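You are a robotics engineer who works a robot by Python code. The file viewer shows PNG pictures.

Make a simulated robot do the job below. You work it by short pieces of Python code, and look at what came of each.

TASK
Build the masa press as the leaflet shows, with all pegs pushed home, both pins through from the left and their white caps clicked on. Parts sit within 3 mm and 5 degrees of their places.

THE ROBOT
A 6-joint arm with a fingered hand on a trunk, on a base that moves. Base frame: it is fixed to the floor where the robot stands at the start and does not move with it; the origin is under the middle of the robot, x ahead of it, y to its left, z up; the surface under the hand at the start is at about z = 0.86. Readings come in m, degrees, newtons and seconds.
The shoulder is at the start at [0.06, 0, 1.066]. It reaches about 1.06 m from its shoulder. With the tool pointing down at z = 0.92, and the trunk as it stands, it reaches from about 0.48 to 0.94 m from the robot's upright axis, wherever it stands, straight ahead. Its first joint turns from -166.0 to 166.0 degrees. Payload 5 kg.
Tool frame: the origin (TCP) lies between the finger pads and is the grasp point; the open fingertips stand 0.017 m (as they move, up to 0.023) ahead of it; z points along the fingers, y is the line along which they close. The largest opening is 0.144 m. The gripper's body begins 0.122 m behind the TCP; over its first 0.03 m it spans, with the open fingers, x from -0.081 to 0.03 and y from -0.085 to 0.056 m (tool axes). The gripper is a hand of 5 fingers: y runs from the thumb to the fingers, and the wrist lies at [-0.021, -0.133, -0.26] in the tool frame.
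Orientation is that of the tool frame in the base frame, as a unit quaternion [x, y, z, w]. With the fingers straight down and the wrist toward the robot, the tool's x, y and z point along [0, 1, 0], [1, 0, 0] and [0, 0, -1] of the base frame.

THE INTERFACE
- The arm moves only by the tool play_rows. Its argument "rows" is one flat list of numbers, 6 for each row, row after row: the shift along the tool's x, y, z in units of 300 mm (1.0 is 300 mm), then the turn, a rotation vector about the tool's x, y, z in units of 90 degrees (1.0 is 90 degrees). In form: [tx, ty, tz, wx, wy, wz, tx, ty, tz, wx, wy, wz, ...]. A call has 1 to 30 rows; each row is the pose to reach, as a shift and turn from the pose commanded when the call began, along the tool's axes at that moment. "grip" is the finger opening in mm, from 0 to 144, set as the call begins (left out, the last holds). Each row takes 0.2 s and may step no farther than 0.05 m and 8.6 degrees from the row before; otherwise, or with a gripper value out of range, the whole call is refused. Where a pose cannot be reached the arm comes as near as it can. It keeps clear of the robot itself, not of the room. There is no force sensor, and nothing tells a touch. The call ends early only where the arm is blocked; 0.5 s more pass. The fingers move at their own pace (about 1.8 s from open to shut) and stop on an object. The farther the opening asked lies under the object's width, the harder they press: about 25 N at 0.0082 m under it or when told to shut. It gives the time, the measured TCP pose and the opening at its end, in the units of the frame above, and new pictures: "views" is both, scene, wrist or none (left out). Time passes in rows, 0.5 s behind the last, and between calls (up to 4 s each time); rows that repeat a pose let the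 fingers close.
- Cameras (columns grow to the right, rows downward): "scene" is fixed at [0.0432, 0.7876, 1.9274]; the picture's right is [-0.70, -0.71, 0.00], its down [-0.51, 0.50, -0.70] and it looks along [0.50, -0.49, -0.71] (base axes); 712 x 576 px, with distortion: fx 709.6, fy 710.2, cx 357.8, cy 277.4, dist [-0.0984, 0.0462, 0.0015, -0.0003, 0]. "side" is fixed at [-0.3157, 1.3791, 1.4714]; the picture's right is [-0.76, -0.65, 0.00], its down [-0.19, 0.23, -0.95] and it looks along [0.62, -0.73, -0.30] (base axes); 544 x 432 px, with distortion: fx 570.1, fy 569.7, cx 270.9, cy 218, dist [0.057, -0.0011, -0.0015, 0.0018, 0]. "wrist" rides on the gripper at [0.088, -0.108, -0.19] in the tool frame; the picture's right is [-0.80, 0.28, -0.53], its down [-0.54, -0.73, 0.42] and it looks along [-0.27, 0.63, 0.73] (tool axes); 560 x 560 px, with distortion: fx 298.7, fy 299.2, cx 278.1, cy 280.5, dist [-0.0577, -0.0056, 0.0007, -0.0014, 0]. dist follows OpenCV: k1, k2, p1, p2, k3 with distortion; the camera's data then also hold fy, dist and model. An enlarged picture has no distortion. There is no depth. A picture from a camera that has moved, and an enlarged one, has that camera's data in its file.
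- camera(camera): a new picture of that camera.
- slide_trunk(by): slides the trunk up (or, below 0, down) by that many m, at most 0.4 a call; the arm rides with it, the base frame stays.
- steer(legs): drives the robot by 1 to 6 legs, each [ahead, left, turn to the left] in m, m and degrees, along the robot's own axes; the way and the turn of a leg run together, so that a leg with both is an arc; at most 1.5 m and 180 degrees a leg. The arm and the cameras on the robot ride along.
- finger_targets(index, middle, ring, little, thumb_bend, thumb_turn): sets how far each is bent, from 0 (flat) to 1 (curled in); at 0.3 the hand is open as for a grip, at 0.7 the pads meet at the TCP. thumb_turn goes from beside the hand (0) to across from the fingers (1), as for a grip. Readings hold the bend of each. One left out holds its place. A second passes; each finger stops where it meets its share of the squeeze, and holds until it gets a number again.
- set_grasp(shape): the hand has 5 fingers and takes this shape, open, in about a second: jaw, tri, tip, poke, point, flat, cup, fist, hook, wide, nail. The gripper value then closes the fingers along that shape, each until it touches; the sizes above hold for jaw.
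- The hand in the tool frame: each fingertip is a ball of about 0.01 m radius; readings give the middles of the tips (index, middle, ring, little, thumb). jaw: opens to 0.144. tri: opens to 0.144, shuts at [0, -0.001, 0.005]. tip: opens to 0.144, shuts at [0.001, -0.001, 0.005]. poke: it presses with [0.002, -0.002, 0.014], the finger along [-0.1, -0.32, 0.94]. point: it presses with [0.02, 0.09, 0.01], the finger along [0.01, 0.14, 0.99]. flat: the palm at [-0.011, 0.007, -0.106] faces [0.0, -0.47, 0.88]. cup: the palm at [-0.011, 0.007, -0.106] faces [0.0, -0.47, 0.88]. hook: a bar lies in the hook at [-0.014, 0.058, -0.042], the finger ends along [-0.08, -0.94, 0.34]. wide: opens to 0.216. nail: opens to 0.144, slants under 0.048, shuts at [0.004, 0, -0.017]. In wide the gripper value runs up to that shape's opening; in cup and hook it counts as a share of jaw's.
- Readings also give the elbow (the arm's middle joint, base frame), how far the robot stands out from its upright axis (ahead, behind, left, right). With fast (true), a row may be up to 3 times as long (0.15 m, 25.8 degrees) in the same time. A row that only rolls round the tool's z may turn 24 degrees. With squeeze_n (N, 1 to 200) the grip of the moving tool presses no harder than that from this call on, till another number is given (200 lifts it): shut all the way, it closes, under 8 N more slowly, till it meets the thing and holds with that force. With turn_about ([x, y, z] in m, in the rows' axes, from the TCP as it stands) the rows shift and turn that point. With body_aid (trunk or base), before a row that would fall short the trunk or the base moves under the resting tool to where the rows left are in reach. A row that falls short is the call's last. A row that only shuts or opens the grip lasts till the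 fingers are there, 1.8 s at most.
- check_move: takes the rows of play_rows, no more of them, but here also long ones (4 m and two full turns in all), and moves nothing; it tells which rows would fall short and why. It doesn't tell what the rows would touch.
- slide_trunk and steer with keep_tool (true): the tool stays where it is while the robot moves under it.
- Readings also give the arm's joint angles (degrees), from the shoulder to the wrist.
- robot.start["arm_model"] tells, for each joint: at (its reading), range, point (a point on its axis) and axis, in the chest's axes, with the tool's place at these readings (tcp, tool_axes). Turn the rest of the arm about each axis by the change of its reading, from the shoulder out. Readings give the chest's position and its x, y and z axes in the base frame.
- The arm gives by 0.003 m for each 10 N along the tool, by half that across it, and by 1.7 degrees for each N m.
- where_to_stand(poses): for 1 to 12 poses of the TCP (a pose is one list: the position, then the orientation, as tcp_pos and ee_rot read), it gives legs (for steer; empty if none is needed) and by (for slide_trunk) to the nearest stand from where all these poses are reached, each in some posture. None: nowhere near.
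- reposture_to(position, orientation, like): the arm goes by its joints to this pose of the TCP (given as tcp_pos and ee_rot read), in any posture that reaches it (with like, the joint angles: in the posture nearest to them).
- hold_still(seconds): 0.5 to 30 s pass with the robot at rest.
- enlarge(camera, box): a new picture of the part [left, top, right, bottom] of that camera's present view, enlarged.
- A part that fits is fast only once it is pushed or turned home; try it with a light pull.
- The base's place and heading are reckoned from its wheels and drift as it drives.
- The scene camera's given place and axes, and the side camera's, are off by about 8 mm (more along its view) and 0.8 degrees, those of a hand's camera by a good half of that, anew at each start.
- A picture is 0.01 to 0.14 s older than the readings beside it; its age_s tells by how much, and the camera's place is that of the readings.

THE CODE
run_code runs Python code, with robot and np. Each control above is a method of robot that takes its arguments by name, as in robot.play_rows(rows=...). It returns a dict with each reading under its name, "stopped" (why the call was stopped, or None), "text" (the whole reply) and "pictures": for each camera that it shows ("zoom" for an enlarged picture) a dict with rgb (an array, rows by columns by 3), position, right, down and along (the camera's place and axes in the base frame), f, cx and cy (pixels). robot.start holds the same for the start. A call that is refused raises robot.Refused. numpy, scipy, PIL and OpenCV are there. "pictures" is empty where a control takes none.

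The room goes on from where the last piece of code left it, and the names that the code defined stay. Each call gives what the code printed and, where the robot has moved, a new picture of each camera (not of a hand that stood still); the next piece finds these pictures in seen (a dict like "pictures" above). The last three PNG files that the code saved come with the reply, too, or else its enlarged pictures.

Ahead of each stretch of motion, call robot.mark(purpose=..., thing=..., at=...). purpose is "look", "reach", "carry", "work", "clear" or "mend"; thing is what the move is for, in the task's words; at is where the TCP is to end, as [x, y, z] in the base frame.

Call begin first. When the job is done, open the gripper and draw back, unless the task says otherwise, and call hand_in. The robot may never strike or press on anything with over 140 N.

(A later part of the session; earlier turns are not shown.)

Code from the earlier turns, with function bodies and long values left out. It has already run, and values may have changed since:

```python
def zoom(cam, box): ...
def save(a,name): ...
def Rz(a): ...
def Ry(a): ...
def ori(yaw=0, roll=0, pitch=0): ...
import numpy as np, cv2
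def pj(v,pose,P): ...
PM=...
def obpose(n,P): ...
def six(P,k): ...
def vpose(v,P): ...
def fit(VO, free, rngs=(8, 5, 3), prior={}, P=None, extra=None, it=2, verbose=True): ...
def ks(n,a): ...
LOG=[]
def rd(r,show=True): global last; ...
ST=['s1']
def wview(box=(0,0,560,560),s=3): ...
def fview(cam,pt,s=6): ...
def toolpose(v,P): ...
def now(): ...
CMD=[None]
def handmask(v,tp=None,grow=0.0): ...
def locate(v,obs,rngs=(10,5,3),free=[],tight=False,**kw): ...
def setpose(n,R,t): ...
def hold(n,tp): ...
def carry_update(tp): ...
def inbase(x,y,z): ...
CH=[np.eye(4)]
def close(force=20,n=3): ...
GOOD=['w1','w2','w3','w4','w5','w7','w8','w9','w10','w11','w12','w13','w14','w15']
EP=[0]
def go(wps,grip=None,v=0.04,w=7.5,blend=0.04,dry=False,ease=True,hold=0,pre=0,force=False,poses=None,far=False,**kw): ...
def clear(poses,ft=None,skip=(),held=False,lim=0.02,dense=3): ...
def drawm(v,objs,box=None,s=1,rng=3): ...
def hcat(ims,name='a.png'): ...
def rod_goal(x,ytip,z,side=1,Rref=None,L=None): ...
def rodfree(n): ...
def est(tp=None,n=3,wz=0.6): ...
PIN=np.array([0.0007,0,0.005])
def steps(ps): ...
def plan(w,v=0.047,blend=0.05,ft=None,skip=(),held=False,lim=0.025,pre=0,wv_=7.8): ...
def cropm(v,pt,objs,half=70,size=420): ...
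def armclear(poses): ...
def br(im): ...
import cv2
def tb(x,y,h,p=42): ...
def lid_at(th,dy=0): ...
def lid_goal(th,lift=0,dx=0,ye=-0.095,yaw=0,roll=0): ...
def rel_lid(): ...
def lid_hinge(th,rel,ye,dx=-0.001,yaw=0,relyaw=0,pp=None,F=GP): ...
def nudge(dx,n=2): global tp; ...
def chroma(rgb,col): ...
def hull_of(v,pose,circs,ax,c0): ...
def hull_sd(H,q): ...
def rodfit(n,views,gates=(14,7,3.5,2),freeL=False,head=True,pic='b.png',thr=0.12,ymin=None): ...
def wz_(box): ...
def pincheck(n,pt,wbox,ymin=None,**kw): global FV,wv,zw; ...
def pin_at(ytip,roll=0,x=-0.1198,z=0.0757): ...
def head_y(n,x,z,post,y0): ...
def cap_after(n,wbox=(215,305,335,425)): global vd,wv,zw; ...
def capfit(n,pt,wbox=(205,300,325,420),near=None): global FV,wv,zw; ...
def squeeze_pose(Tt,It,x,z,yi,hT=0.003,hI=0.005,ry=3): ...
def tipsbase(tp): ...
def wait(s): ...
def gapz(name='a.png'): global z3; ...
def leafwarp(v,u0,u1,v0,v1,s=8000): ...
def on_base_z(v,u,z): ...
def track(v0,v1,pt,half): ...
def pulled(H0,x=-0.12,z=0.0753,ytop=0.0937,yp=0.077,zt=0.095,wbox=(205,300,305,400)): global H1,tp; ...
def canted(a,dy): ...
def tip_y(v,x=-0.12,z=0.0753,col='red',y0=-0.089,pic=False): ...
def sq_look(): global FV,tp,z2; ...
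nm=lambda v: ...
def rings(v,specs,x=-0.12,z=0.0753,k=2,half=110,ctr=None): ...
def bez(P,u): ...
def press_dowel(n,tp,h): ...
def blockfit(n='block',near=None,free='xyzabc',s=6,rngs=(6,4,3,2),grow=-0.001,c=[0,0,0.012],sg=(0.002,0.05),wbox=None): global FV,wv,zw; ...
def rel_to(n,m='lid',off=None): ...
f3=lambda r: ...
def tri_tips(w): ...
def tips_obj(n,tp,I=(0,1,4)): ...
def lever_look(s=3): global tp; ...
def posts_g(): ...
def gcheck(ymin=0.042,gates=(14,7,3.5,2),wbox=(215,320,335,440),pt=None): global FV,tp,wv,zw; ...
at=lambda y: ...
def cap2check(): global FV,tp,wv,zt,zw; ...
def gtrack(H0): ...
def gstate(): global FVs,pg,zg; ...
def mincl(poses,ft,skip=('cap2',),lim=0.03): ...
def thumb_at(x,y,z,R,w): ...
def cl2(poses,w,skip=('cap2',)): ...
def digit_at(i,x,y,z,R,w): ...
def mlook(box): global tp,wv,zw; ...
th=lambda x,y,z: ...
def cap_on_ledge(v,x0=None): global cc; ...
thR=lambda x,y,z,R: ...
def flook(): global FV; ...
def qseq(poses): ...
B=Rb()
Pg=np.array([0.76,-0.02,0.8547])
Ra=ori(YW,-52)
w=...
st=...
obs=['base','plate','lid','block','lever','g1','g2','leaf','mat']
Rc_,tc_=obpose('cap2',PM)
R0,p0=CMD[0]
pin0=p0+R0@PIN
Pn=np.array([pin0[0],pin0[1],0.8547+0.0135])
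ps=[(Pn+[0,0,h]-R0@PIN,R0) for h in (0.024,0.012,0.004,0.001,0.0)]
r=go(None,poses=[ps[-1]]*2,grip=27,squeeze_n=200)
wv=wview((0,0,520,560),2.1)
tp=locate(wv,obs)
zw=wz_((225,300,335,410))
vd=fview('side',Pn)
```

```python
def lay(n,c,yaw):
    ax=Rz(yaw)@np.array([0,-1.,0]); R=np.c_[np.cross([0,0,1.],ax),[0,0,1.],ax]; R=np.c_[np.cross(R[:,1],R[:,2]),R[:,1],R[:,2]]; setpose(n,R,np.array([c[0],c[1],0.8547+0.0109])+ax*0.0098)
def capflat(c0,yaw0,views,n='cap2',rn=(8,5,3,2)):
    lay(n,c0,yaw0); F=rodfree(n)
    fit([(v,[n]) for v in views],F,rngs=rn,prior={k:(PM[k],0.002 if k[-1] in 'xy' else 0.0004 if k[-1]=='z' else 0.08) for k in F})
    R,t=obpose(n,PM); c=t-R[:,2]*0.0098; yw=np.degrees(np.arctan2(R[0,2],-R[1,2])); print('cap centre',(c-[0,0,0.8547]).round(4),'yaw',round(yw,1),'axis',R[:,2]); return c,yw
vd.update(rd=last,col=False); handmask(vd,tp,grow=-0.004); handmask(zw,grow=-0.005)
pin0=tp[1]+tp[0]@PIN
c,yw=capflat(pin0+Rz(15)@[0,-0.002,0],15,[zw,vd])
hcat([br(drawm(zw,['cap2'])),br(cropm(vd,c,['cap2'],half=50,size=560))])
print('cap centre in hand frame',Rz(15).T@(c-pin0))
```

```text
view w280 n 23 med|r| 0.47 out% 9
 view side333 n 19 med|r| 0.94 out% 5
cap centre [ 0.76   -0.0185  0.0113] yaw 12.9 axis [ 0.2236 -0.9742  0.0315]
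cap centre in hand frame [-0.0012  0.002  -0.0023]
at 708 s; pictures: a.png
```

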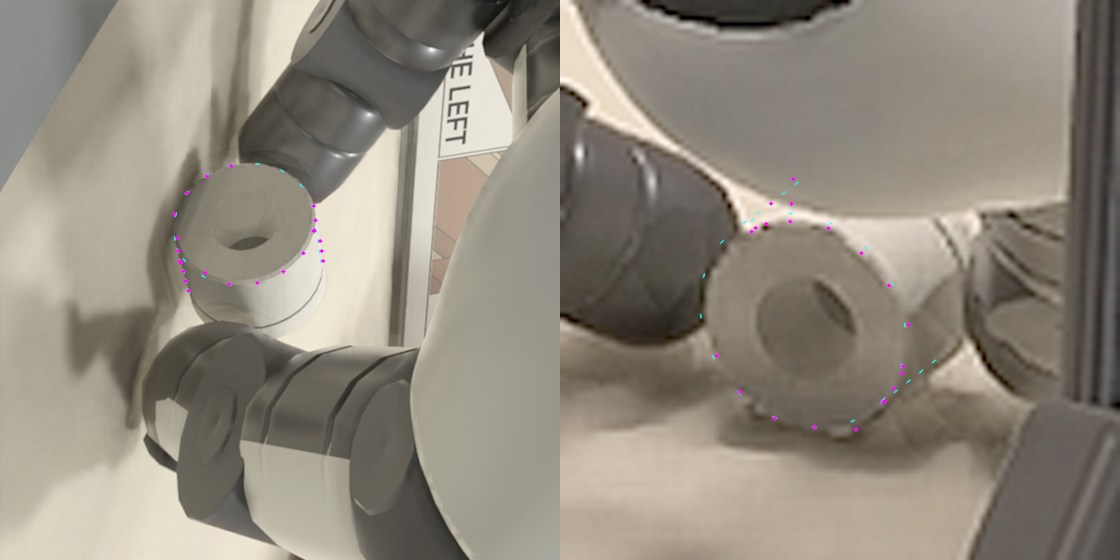

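```python
CMD[0]=est(tp); R0,p0=CMD[0]; pin0=p0+R0@PIN; YW=13.5
Pt=c+Rz(YW)@[0.0005,-0.0021,0]; Pt[2]=0.8547+0.0135
n=13; u=np.cumsum(np.r_[0.4,0.8,np.ones(n-4),0.8,0.4]); u/=u[-1]
ps=[]
for s in u:
    R=ori(15+(YW-15)*s,-52+70*s); P=pin0+(Pt-pin0)*s+[0,0,0.0025*np.sin(np.pi*s)]; ps.append((P-R@PIN,R))
print(steps(ps),clear(ps,skip=('cap2',)),armclear(ps))
robot.mark(purpose='mend',thing='white cap (grip it anew across its closed end)',at=[float(x) for x in ps[-1][0]])
r=go(None,poses=ps)
wv=wview((0,0,520,560),2.1); obs2=['leaf','mat']+['base','plate','lid','g1']; tp=locate(wv,obs2); GOOD.append(wv['id']); pin0=tp[1]+tp[0]@PIN; print('pinch',pin0-[0,0,0.8547])
zw=wz_((225,300,335,410)); zw.update(col=False); vd=fview('side',c); vs=fview('scene',c)
for v in (vd,vs): v.update(rd=last,col=False); handmask(v,tp,grow=-0.004)
hcat([br(drawm(zw,['cap2'])),br(cropm(vd,c,['cap2'],half=70,size=560)),br(cropm(vs,c,['cap2'],half=90,size=560))])
```

```text
est-vis mm [-0.1 -0.2 -0. ] deg [-0.03 -0.06  0.08]
(array([0., 1., 1., 1., 1., 1., 1., 1., 1., 1., 1., 1., 0.]), array([2.2, 4.9, 6.1, 6.1, 6.1, 6.1, 6.1, 6.1, 6.1, 6.1, 6.1, 4.9, 2.5])) [(1.0, 'table', 'indextip', 12)] {}
rows 13 end q [ -3.   5. 111.  29.  40. -42.] maxerr 0.0mm minsv 0.067 maxdq 14 elbow max 111 min 109
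t 711.5 tcp [0.7333, -0.0553, 0.8786] [0.63, 0.761, 0.102, -0.12] w 0.0248 q [-3.0, 5.0, 0.0, 111.1, 29.0, 40.3, -42.8] chest [0.1045, -0.1693, 0.9168]  
 meas-aim mm [ 0.5 -2.4  1.8] deg [ 0.17 -0.18  0.24] | meas-chain [ 0.1 -1.7  0.8] [0.14 0.02 0.18]
w281 he_t [ 0.0885 -0.1077 -0.1912] he_R diff [0.0472 0.0791 0.0829]
 view w281 n 77 med|r| 0.7 out% 6
 vis-read mm [-1.   2.8  1.4] deg [-0.24  0.38 -0.44] sd [np.float64(0.14), np.float64(0.07), np.float64(0.08)]
pinch [ 0.7604 -0.02    0.0167]
at 711 s; pictures: scene, wrist, side, a.png
```

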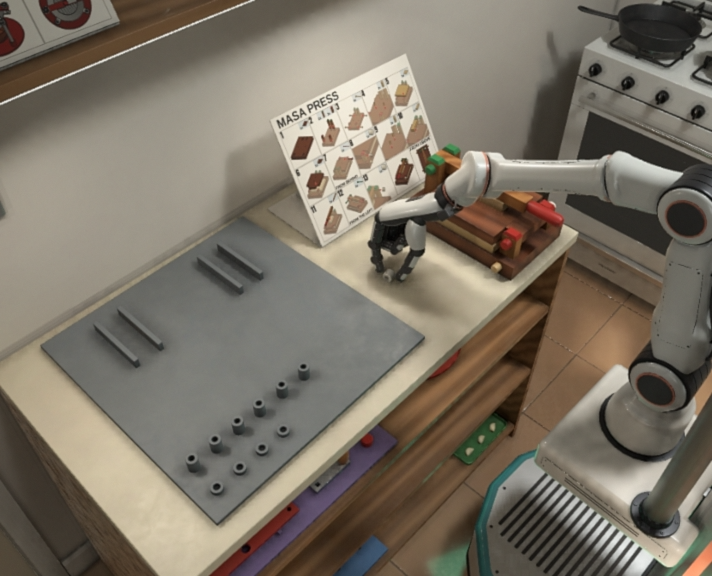

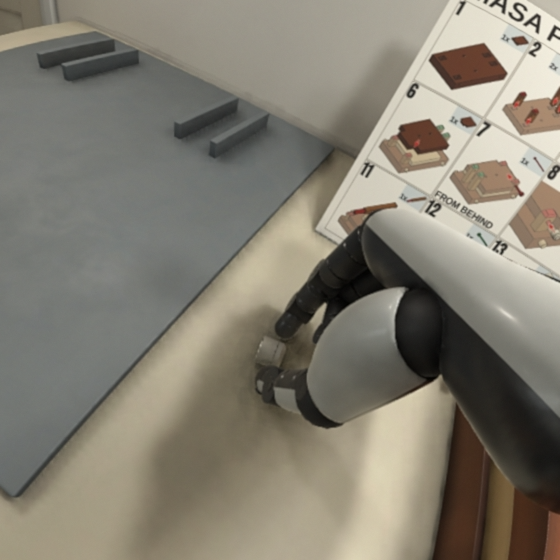

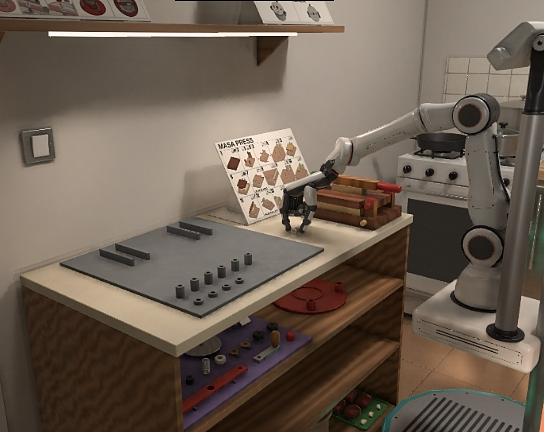

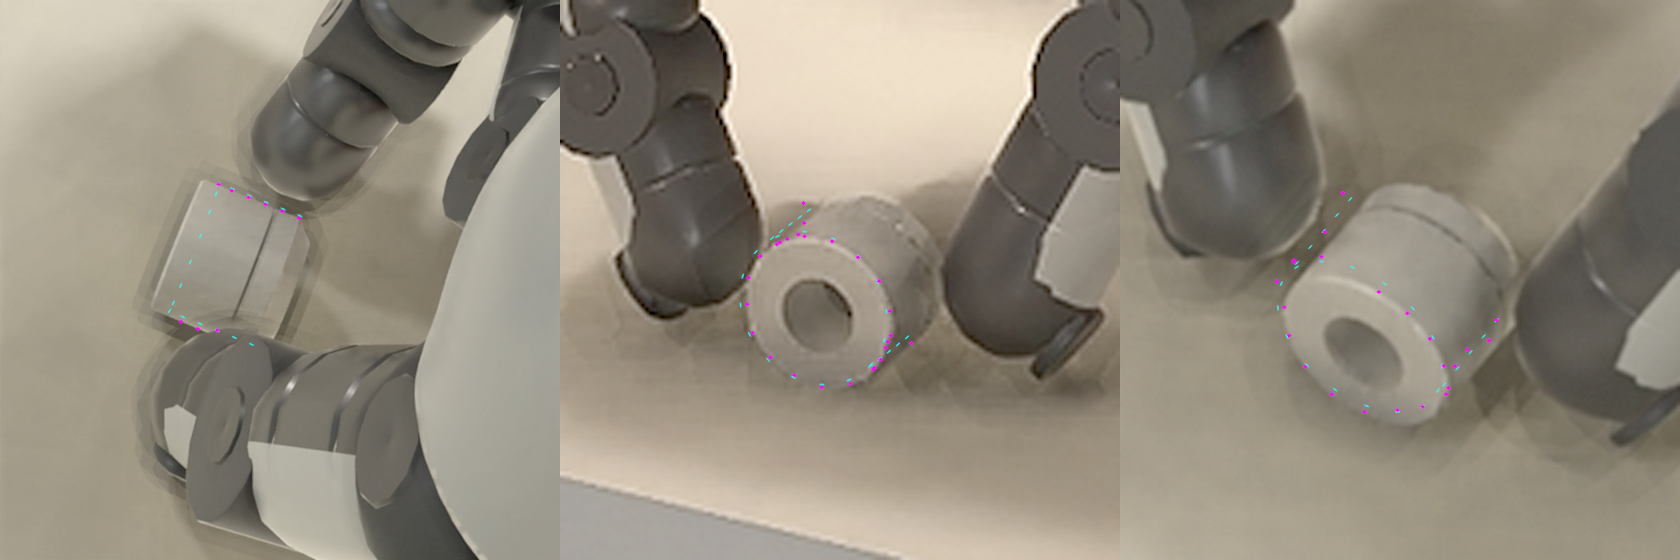

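```python
handmask(zw,grow=-0.005)
c,yw=capflat(c,13,[vd,vs])
fit([(wv,obs2),(zw,['cap2'])],ks(wv['id'],'xyzabc'),rngs=(20,12,6,3)); tp=toolpose(wv,PM); pin0=tp[1]+tp[0]@PIN; print('pinch',pin0-[0,0,0.8547],six(PM,wv['id']))
print('cap centre in hand-yaw frame',Rz(YW).T@(c-pin0))
hcat([br(drawm(zw,['cap2'])),br(cropm(vd,c,['cap2'],half=70,size=560)),br(cropm(vs,c,['cap2'],half=90,size=560))]); save(br(drawm(wv,obs2)),'b.png'); print(last['fingertips'])
```

```text
view side334 n 24 med|r| 0.54 out% 0
 view scene334 n 26 med|r| 0.56 out% 0
cap centre [ 0.758  -0.0177  0.0113] yaw 11.1 axis [ 0.1917 -0.9808  0.0355]
 view w281 n 85 med|r| 0.68 out% 6
pinch [ 0.7594 -0.0201  0.0167] [-0.002   0.0027  0.0014 -0.0045  0.0052 -0.0082]
cap centre in hand-yaw frame [-0.0008  0.0027 -0.0054]
[[-0.0002, 0.0241, 0.006], [-0.0131, -0.0059, -0.0687], [-0.0347, -0.0105, -0.0787], [-0.0513, -0.0118, -0.0875], [-0.0005, -0.0243, 0.0043]]
at 711 s; pictures: a.png, b.png
```

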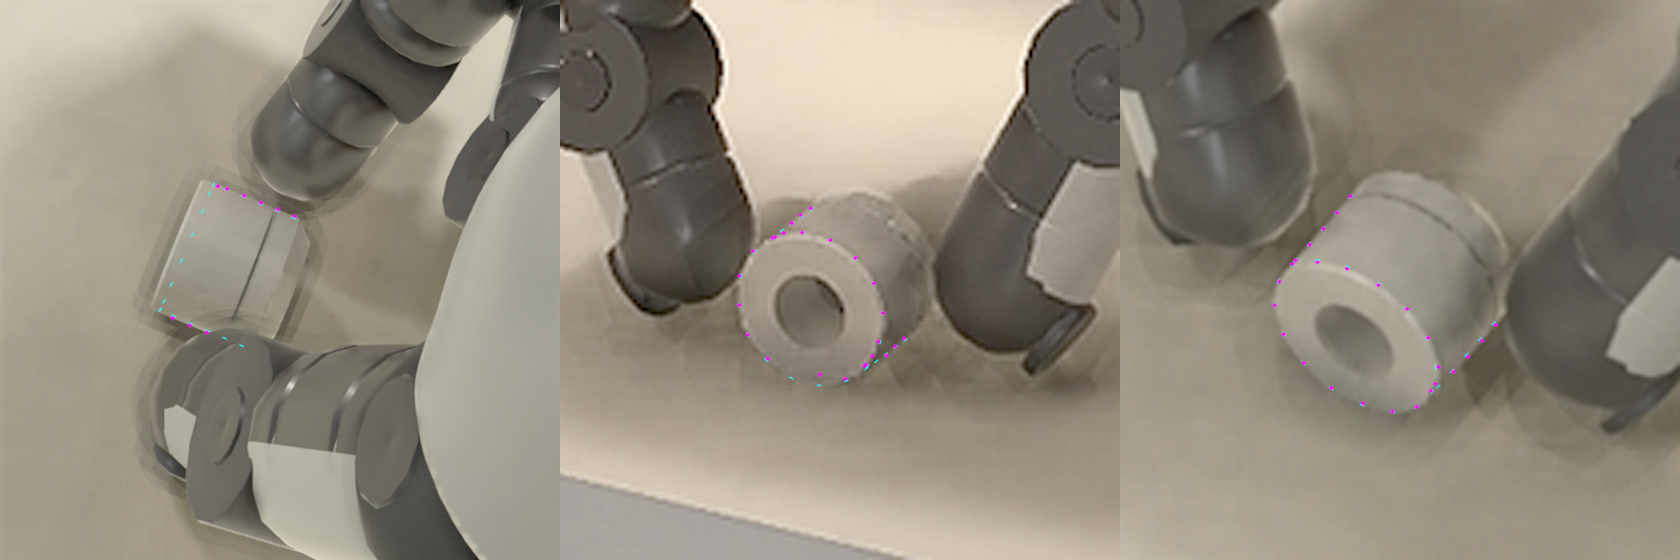

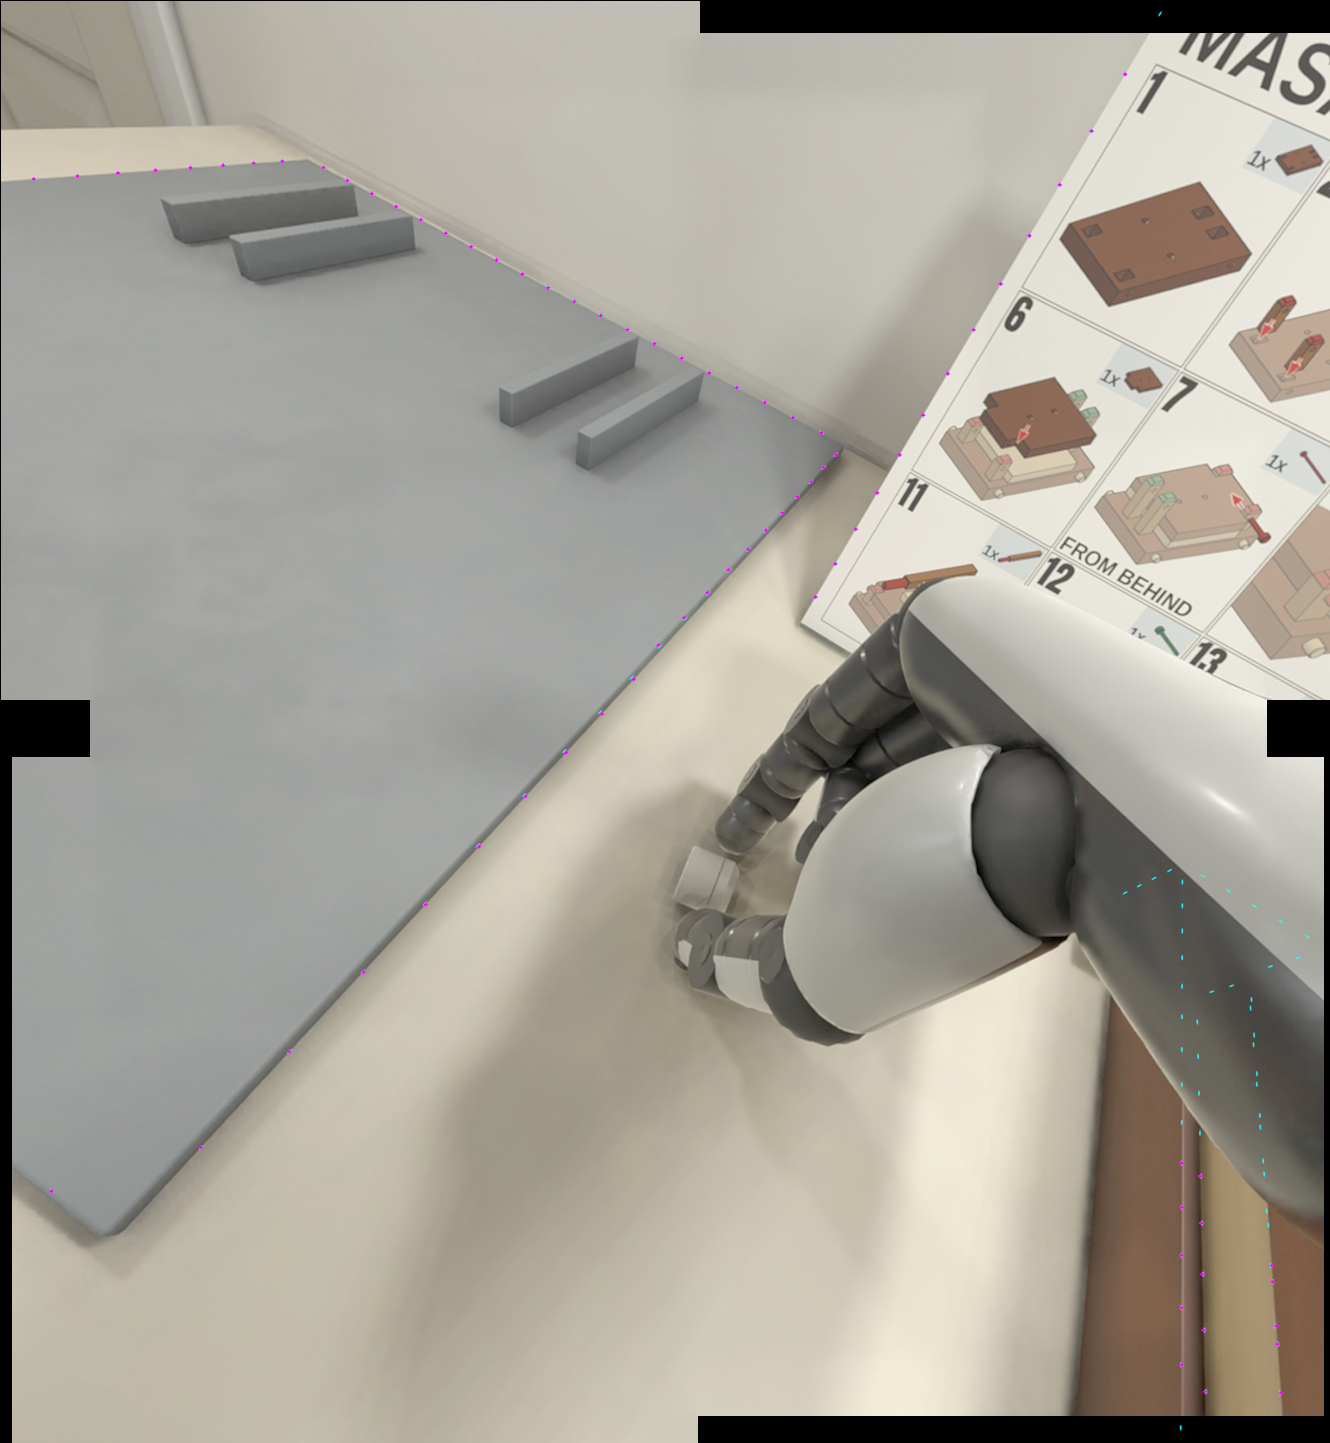

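```python
def capover(v,mo,ax,k=1.5,tips=True,tp=None,extra=()):
    pose=vpose(v,PM); im=cv2.resize(br(v['rgb']).copy(),None,fx=k,fy=k,interpolation=cv2.INTER_CUBIC); e1=np.cross(ax,[0,0,1.]); e1/=np.linalg.norm(e1); e2=np.cross(ax,e1); th=np.linspace(0,2*np.pi,70)
    for d,r,col in [(0,0.0109,(0,255,255)),(0.014,0.0109,(255,255,0)),(0.0196,0.0085,(0,255,0))]+list(extra):
        for q in pj(v,pose,np.array([mo+ax*d+r*(np.cos(a)*e1+np.sin(a)*e2) for a in th]))[0]: cv2.circle(im,tuple(np.int32(((q+0.5)*k-0.5)*16)),14,col,-1,cv2.LINE_AA,4)
    if tips and tp is not None:
        for q in pj(v,pose,np.array([tp[1]+tp[0]@np.array(x) for x in (last['fingertips'][0],last['fingertips'][4],PIN)]))[0]: cv2.circle(im,tuple(np.int32(((q+0.5)*k-0.5)*16)),50,(255,0,255),-1,cv2.LINE_AA,4)
    return im
ax=Rz(11.5)@np.array([0,-1.,0]); cc=c.copy(); cc[2]=0.8547+0.0109; cc=cc-ax*0.0017
hcat([capover(zw,cc-ax*0.0098,ax,tp=tp),capover(vs,cc-ax*0.0098,ax,tp=tp,k=1.3)]); print(Rz(11.5).T@(cc-pin0))
```

```text
[-0.0009  0.0044 -0.0058]
at 711 s; pictures: a.png
```

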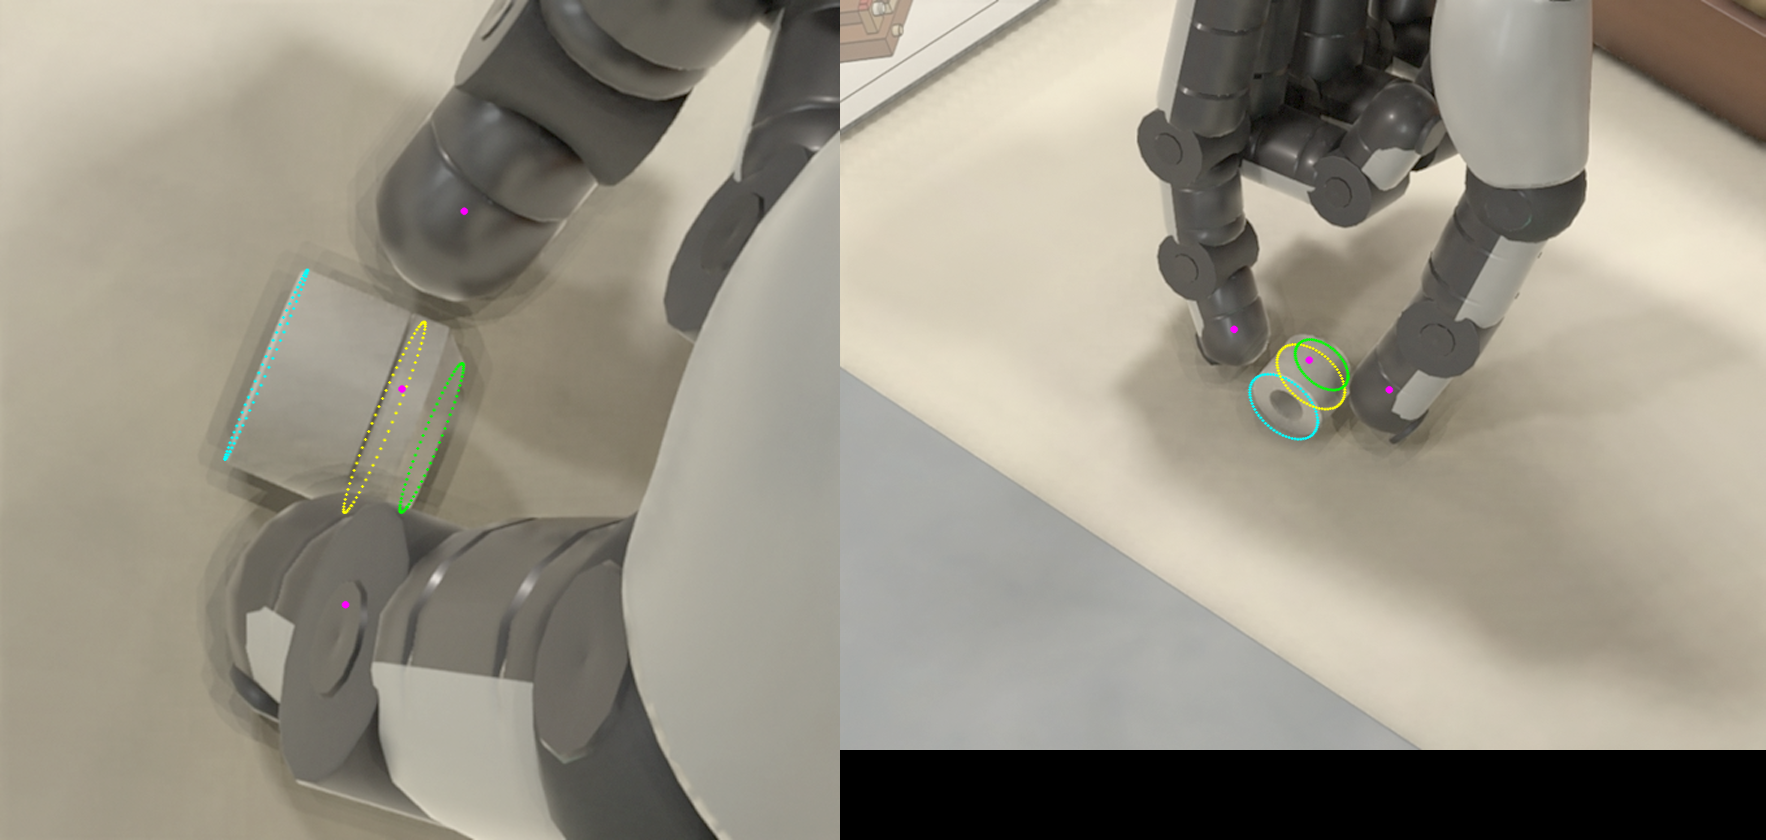

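```python
CMD[0]=(tp[0],tp[1]); R=ori(12,18); P=cc+Rz(11.5)@[0.0003,-0.0021,0]; P[2]=0.8547+0.0124
r=go(None,poses=[(P-R@PIN,R)]*2)
r=close(18)
wv=wview((0,0,520,560),2.1); tp=locate(wv,obs2); pin0=tp[1]+tp[0]@PIN; print('pinch',pin0-[0,0,0.8547])
zw=wz_((225,300,335,410)); zw.update(col=False); vd=fview('side',c); vs=fview('scene',c)
hcat([capover(zw,cc-ax*0.0098,ax,tp=tp,k=1.3),capover(vd,cc-ax*0.0098,ax,tp=tp,k=3)[300:1000,450:1200]])
```

```text
rows 2 end q [ -4.   4. 112.  28.  38. -39.] maxerr 0.0mm minsv 0.073 maxdq 4 elbow max 112 min 112
t 712.4 tcp [0.732, -0.0543, 0.8774] [0.638, 0.754, 0.101, -0.119] w 0.027 q [-3.5, 4.8, 0.0, 111.4, 28.1, 39.4, -40.6] chest [0.1041, -0.1695, 0.9168]  
 meas-aim mm [ 1.7 -3.9  1.7] deg [-0.02 -0.02  0.54] | meas-chain [ 0.  -2.3  3.1] [-0.1   0.24  0.2 ]
rows 3 end q [ -4.   5. 112.  28.  38. -39.] maxerr 0.0mm minsv 0.073 maxdq 1 elbow max 112 min 112
t 713.5 tcp [0.7321, -0.0545, 0.8781] [0.638, 0.754, 0.101, -0.119] w 0.016 q [-3.5, 4.7, 0.0, 111.5, 28.0, 39.4, -40.4] chest [0.104, -0.1694, 0.9167]  
 meas-aim mm [ 1.8 -4.1  2.4] deg [-0.02 -0.02  0.54] | meas-chain [ 0.1 -1.9  3.7] [-0.09  0.2   0.16]
 tips [0.0018, 0.0148, 0.0055] [0.0008, -0.022, 0.0037]
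w282 he_t [ 0.0872 -0.1087 -0.189 ] he_R diff [ 0.0803  0.0341 -0.0056]
 view w282 n 75 med|r| 0.63 out% 7
 vis-read mm [-0.9  2.4  1.2] deg [-0.18  0.45 -0.29] sd [np.float64(0.14), np.float64(0.07), np.float64(0.08)]
pinch [ 0.7593 -0.0197  0.016 ]
at 713 s; pictures: scene, wrist, side, a.png
```

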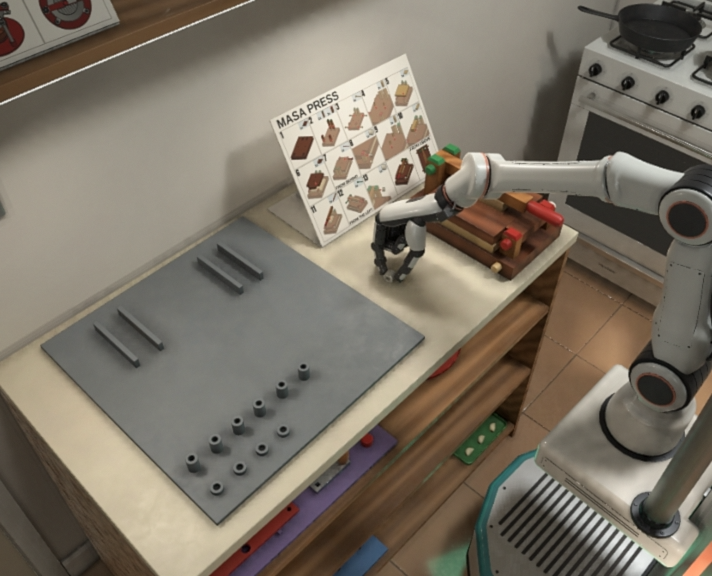

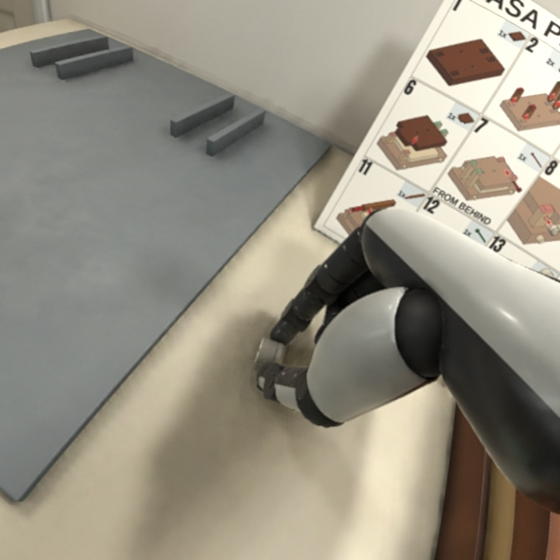

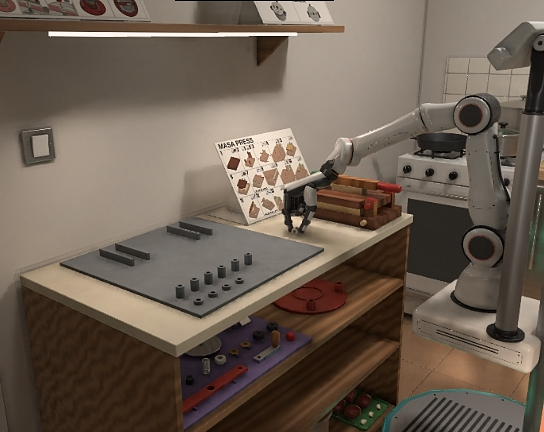

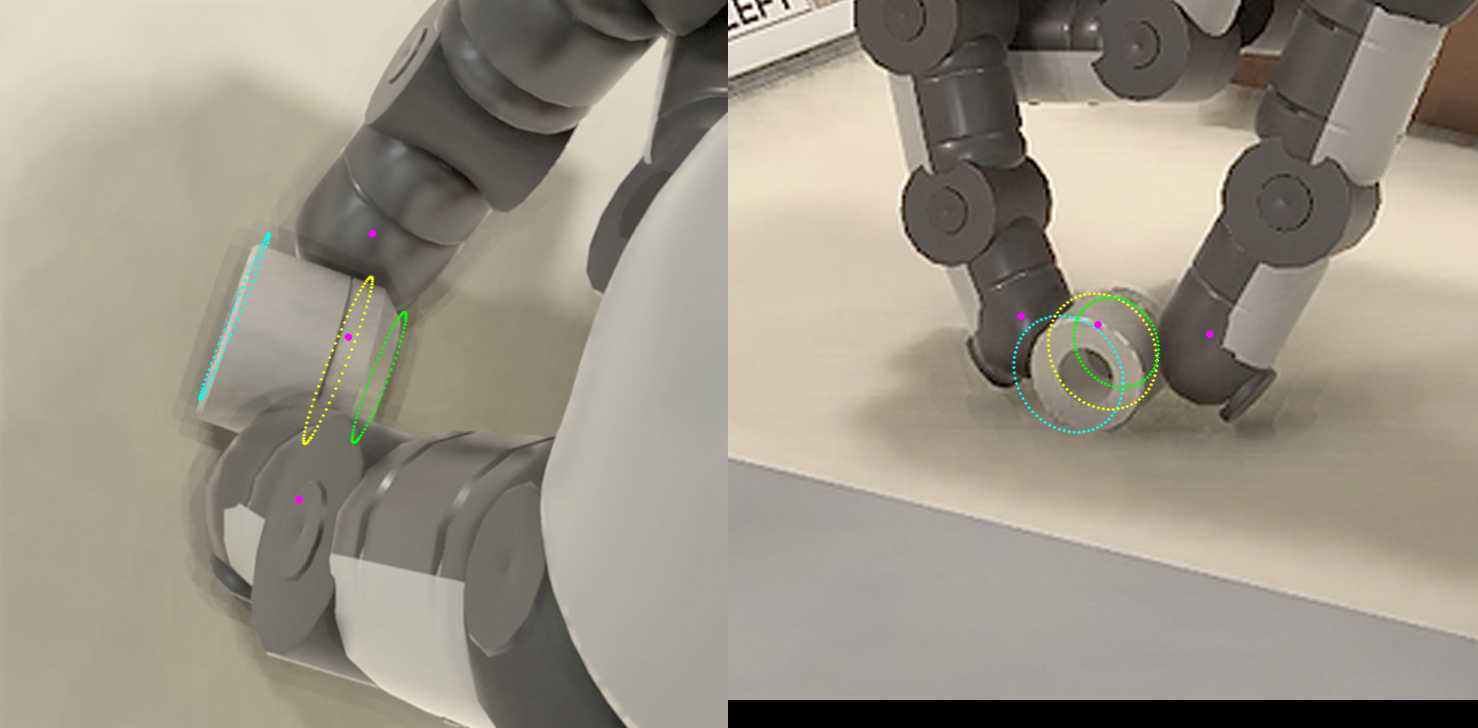

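```python
R0,p0=CMD[0]
robot.mark(purpose='carry',thing='white cap onto the green pin',at=[float(x) for x in inbase(0.1205,-0.075,0.127)])
r=go(None,poses=[(p0+[0,0,h],R0) for h in (0.005,0.012,0.02,0.03,0.04)]); print(r['fingertips'][0],r['fingertips'][4])
wv=wview((0,0,520,560),2.1); tp=locate(wv,obs2); GOOD.append(wv['id']); pin0=tp[1]+tp[0]@PIN; print('pinch',pin0-[0,0,0.8547])
zw=wz_((225,300,335,410)); zw.update(col=False); vd=fview('side',pin0); vs=fview('scene',pin0)
for v in (vd,vs): v.update(rd=last,col=False); handmask(v,tp,grow=-0.005)
handmask(zw,grow=-0.006)
axh=Rz(12)@np.array([0,-1.,0]); mo=pin0+Rz(12)@[-0.0035,0.0145,-0.0045]
hcat([capover(zw,mo,axh,tp=tp,k=1.3),capover(vd,mo,axh,tp=tp,k=3)[300:1000,450:1200],capover(vs,mo,axh,tp=tp,k=2.5)[300:1000,550:1200]])
```

```text
rows 5 end q [ -4.   3. 109.  22.  43. -35.] maxerr 0.0mm minsv 0.074 maxdq 2 elbow max 112 min 109
t 714.9 tcp [0.7318, -0.0528, 0.9125] [0.638, 0.754, 0.102, -0.118] w 0.0141 q [-3.6, 2.7, 0.0, 108.8, 23.0, 43.6, -36.8] chest [0.1046, -0.1691, 0.9167]  
 meas-aim mm [ 1.5 -2.4 -3.2] deg [-0.   -0.18  0.51] | meas-chain [-0.3 -0.  -1.8] [-0.06  0.04  0.12]
[0.0003, 0.0166, 0.0058] [0.0006, -0.021, 0.0039]
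w283 he_t [ 0.0879 -0.1091 -0.1903] he_R diff [ 0.1425  0.0531 -0.0023]
 view w283 n 97 med|r| 0.62 out% 4
 vis-read mm [-0.8  2.3  1.6] deg [-0.18  0.34 -0.22] sd [np.float64(0.13), np.float64(0.07), np.float64(0.09)]
pinch [ 0.7591 -0.0182  0.0508]
at 715 s; pictures: scene, wrist, side
```

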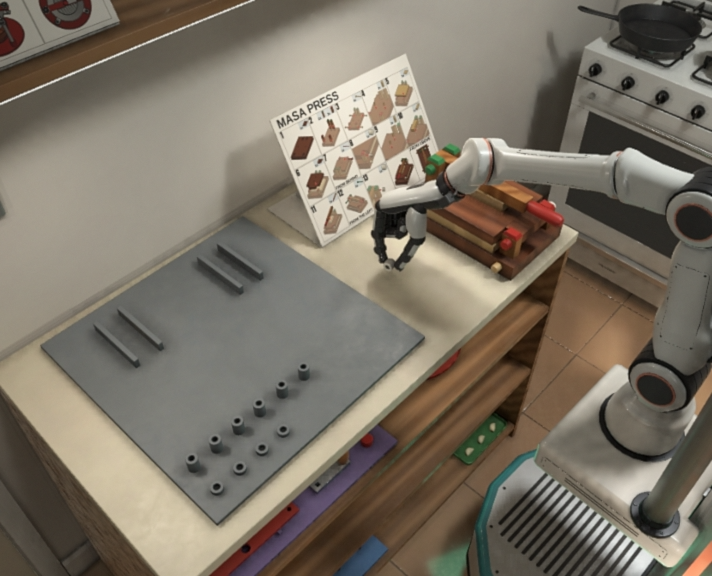

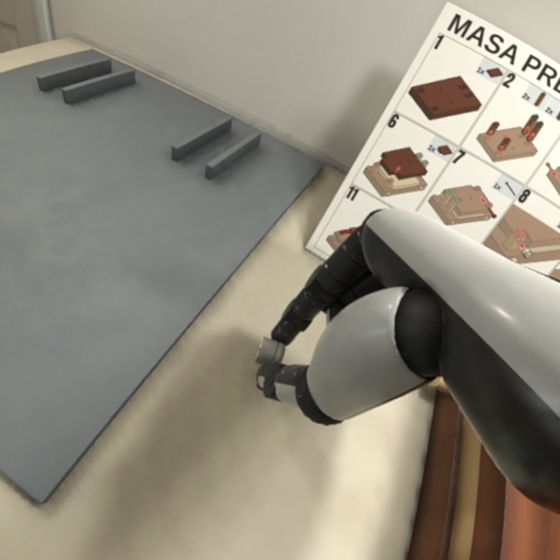

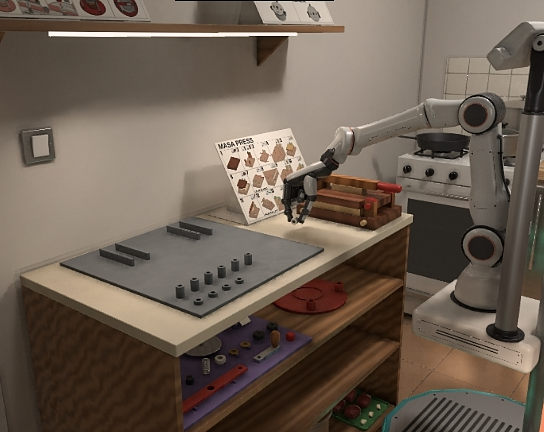

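```python
def setcap(mo,ax,n='cap2'):
    ax=ax/np.linalg.norm(ax); e1=np.cross([0,0,1.],ax); e1/=np.linalg.norm(e1); setpose(n,np.c_[e1,np.cross(ax,e1),ax],mo+ax*0.0196)
def cropk(im,v,pt,k,half):
    u=((pj(v,vpose(v,PM),np.array([pt]))[0][0]+0.5)*k).astype(int); return im[max(u[1]-half,0):u[1]+half,max(u[0]-half,0):u[0]+half]
setcap(mo,axh); F=rodfree('cap2')
fit([(zw,['cap2']),(vd,['cap2']),(vs,['cap2'])],F,rngs=(10,6,3,2),prior={k:(PM[k],0.002 if k[-1] in 'xyz' else 0.08) for k in F})
Rc_,tc_=obpose('cap2',PM); axh=Rc_[:,2]; mo=tc_-axh*0.0196; hold('cap2',tp); print(Rz(12).T@(mo-pin0),Rz(12).T@axh)
hcat([capover(zw,mo,axh,tp=tp,k=1.3),cropk(capover(vd,mo,axh,tp=tp,k=4),vd,mo,4,300),cropk(capover(vs,mo,axh,tp=tp,k=3),vs,mo,3,300)],'c1.png')
```

```text
view w283 n 14 med|r| 0.54 out% 14
 view side337 n 21 med|r| 1.02 out% 0
 view scene337 n 22 med|r| 0.91 out% 5
held cap2 t [-0.0061 -0.0027  0.0072] axes [[-0.004, 1.0, 0.006], [0.353, 0.007, -0.936], [-0.936, -0.002, -0.353]]
[-0.0027  0.0138 -0.0051] [ 0.0034 -0.9988  0.0494]
at 715 s; pictures: c1.png
```

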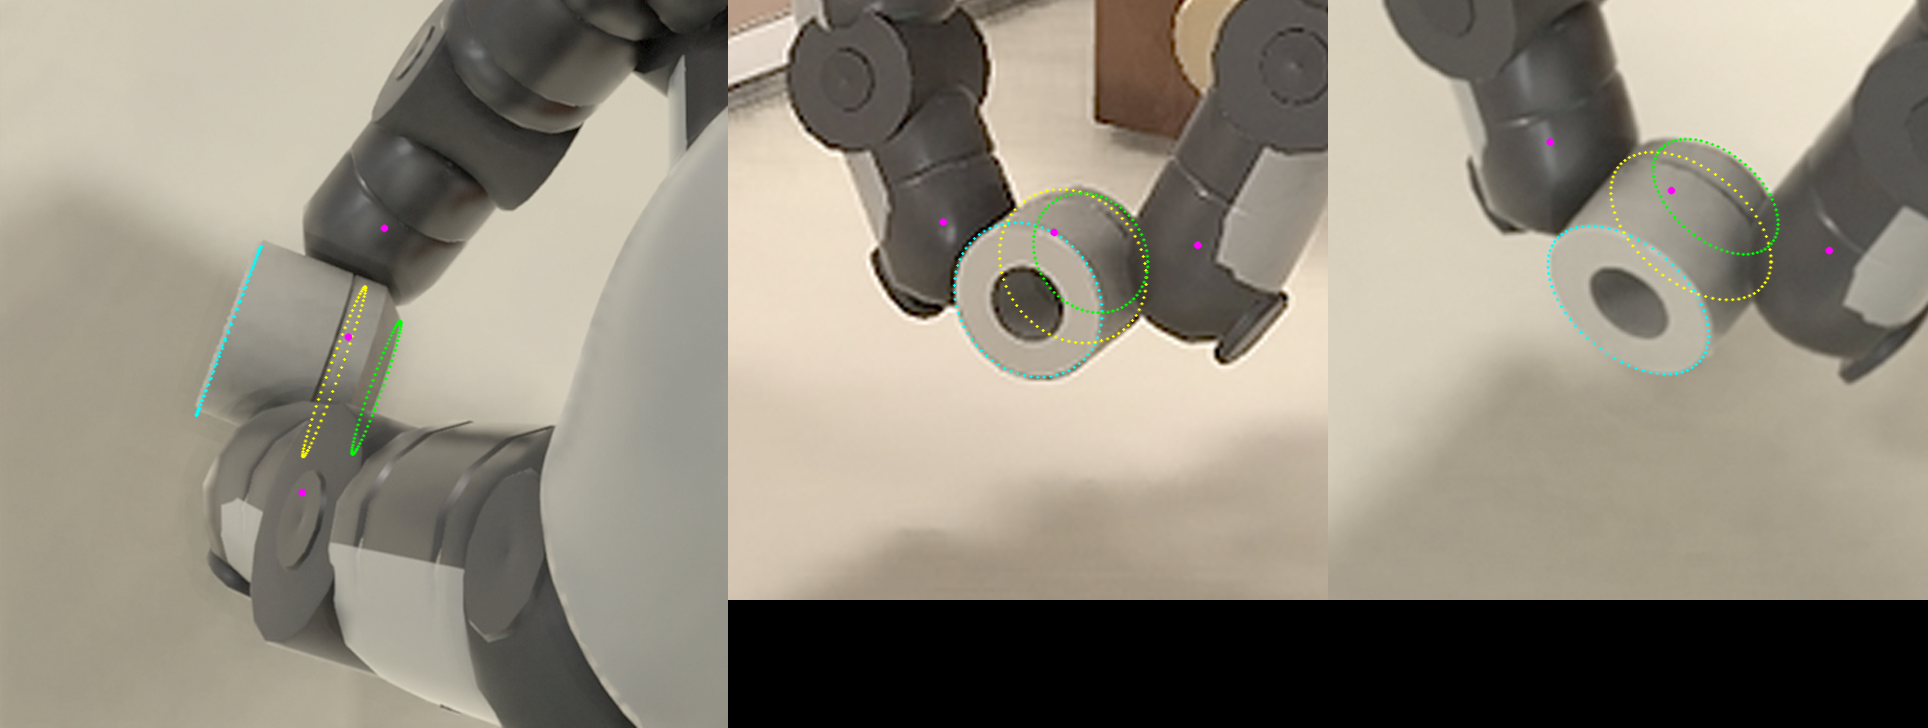

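```python
za=zoom('wrist',(235,315,315,395)); sa=fview('side',pin0); wait(3); zb=zoom('wrist',(235,315,315,395)); sb=fview('side',pin0)
def shift(a,b,u,h):
    A_=cv2.cvtColor(a,cv2.COLOR_RGB2GRAY).astype(np.float32); B_=cv2.cvtColor(b,cv2.COLOR_RGB2GRAY).astype(np.float32); T=A_[u[1]-h:u[1]+h,u[0]-h:u[0]+h]; m=12
    M=cv2.matchTemplate(B_[u[1]-h-m:u[1]+h+m,u[0]-h-m:u[0]+h+m],T,cv2.TM_CCOEFF_NORMED); j,i=np.unravel_index(M.argmax(),M.shape)
    f=lambda a,b,c:0.5*(a-c)/(a-2*b+c); return np.round([i-m+f(*M[j,i-1:i+2]),j-m+f(*M[j-1:j+2,i])],2),round(float(M.max()),3)
print(shift(za['rgb'],zb['rgb'],(190,200),60),last['fingertips'][0],last['fingertips'][4],last['width'])
u=pj(vd,vpose(vd,PM),np.array([mo]))[0][0].astype(int); print(shift(sa['rgb'],sb['rgb'],u,18)); hcat([br(za['rgb']),br(zb['rgb'])],'c2.png')
```

```text
t 717.9 tcp [0.732, -0.0531, 0.9121] [0.638, 0.754, 0.102, -0.118] w 0.0152 q [-3.6, 2.7, 0.0, 108.8, 23.1, 43.7, -36.9] chest [0.1046, -0.1691, 0.9167]  
[0.002, 0.0157, 0.0062] [0.0006, -0.021, 0.0039] [0.66, 1.0, 1.0, 1.0, 0.65, 1.0]
meas-chain [-0.  -0.1 -1.4]
(array([-2.08,  1.13]), 0.959) [0.002, 0.0157, 0.0062] [0.0006, -0.021, 0.0039] 0.0152
(array([0.74, 0.09]), 0.968)
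at 718 s; pictures: scene, wrist, side, c2.png
```

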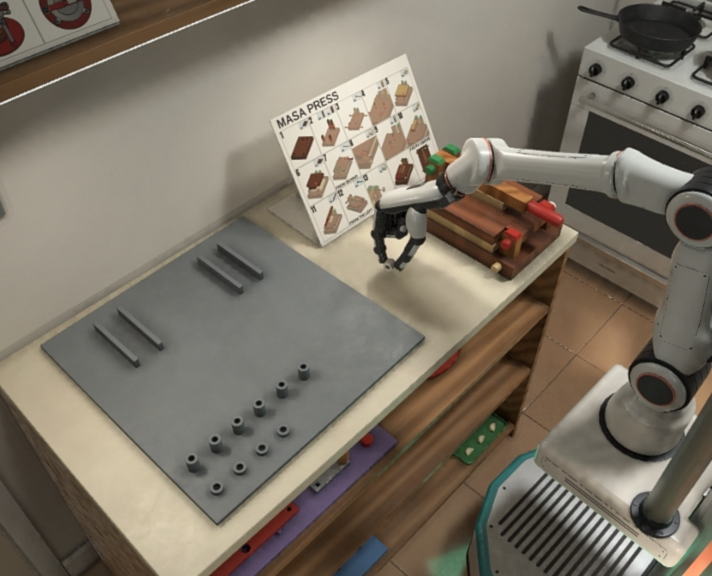

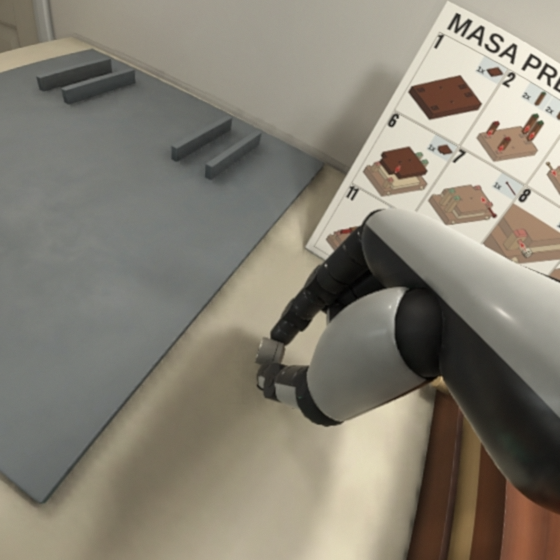

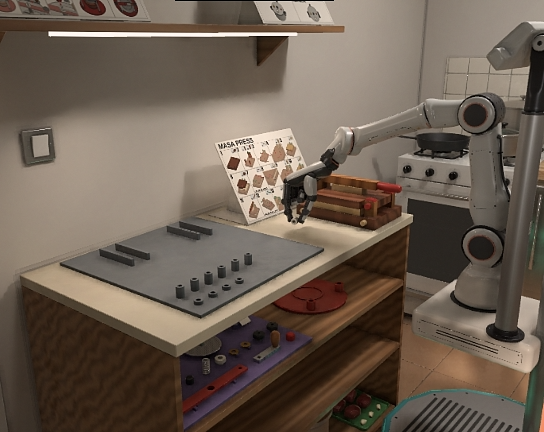

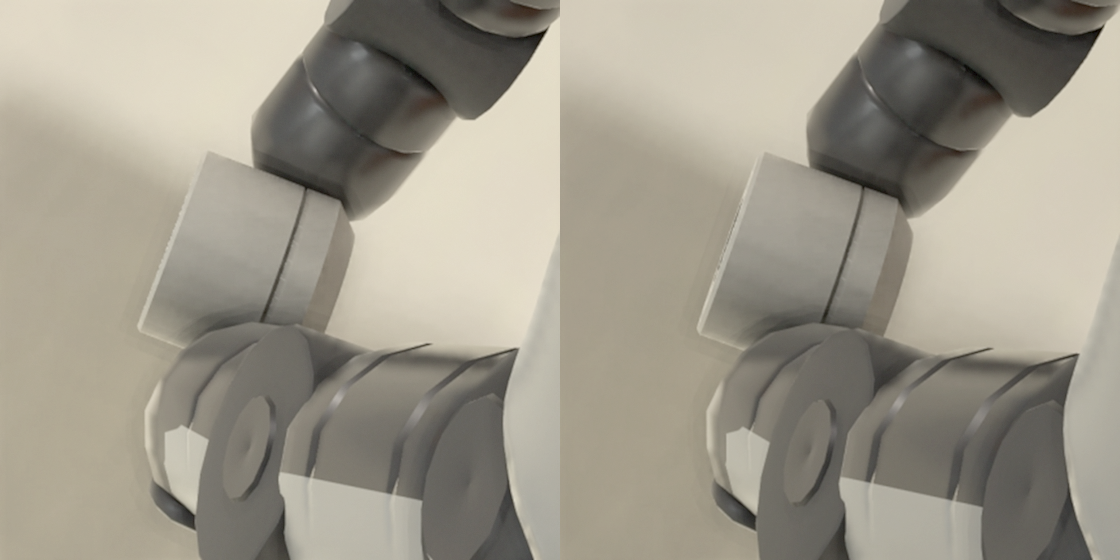

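```python
wv=wview((0,0,520,560),2.1); tp=locate(wv,obs2); GOOD.append(wv['id']); pin0=tp[1]+tp[0]@PIN; carry_update(tp)
zw=wz_((235,315,315,395)); zw.update(col=False); vd=fview('side',pin0); vs=fview('scene',pin0)
for v in (vd,vs): v.update(rd=last,col=False); handmask(v,tp,grow=-0.005)
handmask(zw,grow=-0.006); F=rodfree('cap2')
fit([(zw,['cap2']),(vd,['cap2']),(vs,['cap2'])],F,rngs=(5,3,2),prior={k:(PM[k],0.002 if k[-1] in 'xyz' else 0.08) for k in F})
Rc_,tc_=obpose('cap2',PM); axh=Rc_[:,2]; mo=tc_-axh*0.0196; hold('cap2',tp); print(Rz(12).T@(mo-pin0),Rz(12).T@axh)
EXT=[(0,0.0053,(255,0,0)),(0.0128,0.0109,(255,0,255))]
hcat([capover(zw,mo,axh,tp=tp,k=1.6,extra=EXT),cropk(capover(vd,mo,axh,tp=tp,k=4,extra=EXT[:1]),vd,mo,4,220),cropk(capover(vs,mo,axh,tp=tp,k=3,extra=EXT[:1]),vs,mo,3,220)],'c1.png')
CMD[0]=est(tp); R0,p0=CMD[0]
Rr=B@Ry(-48)@ori(0,20); pg,Rg=rod_goal(0.1205,-0.068,0.1265,side=-1,Rref=Rr)
Rm=B@Ry(-22)@ori(5,20)
w=[(p0+[0.005,-0.01,0.06],R0),(inbase(0.095,0.08,0.205),Rm),(inbase(0.11,-0.085,0.20),B@Ry(-42)@ori(0,20)),(pg+B@[0,-0.003,0.02],Rg),(pg,Rg)]
ps=plan(w,held=True,v=0.04,blend=0.035,wv_=7); print(armclear(ps))
```

```text
w284 he_t [ 0.0879 -0.109  -0.1904] he_R diff [ 0.1769  0.0826 -0.007 ]
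 view w284 n 97 med|r| 0.62 out% 4
 vis-read mm [-0.8  2.2  1.7] deg [-0.16  0.39 -0.21] sd [np.float64(0.13), np.float64(0.07), np.float64(0.09)]
 view w284 n 13 med|r| 0.39 out% 15
 view side338 n 21 med|r| 0.75 out% 0
 view scene338 n 23 med|r| 0.75 out% 0
held cap2 t [-0.006  -0.0026  0.0071] axes [[0.02, 1.0, 0.014], [0.352, 0.006, -0.936], [-0.936, 0.024, -0.351]]
[-0.0032  0.0138 -0.0049] [ 0.0291 -0.9985  0.047 ]
 est-vis mm [-0.1 -0.1  0.5] deg [ 0.06 -0.11 -0.06]
n 14 maxstep 40.0 5.1 | rows 14 end q [  39.   16.  108.   88.   72. -133.] maxerr 0.0mm minsv 0.087 maxdq 11 elbow max 108 min 101
  [(6.6, 'gpin', 'PART', 13), (17.9, 'g2', 'PART', 13), (18.3, 'lid', 'thumbtip', 13)]
{}
at 718 s; pictures: c1.png
```

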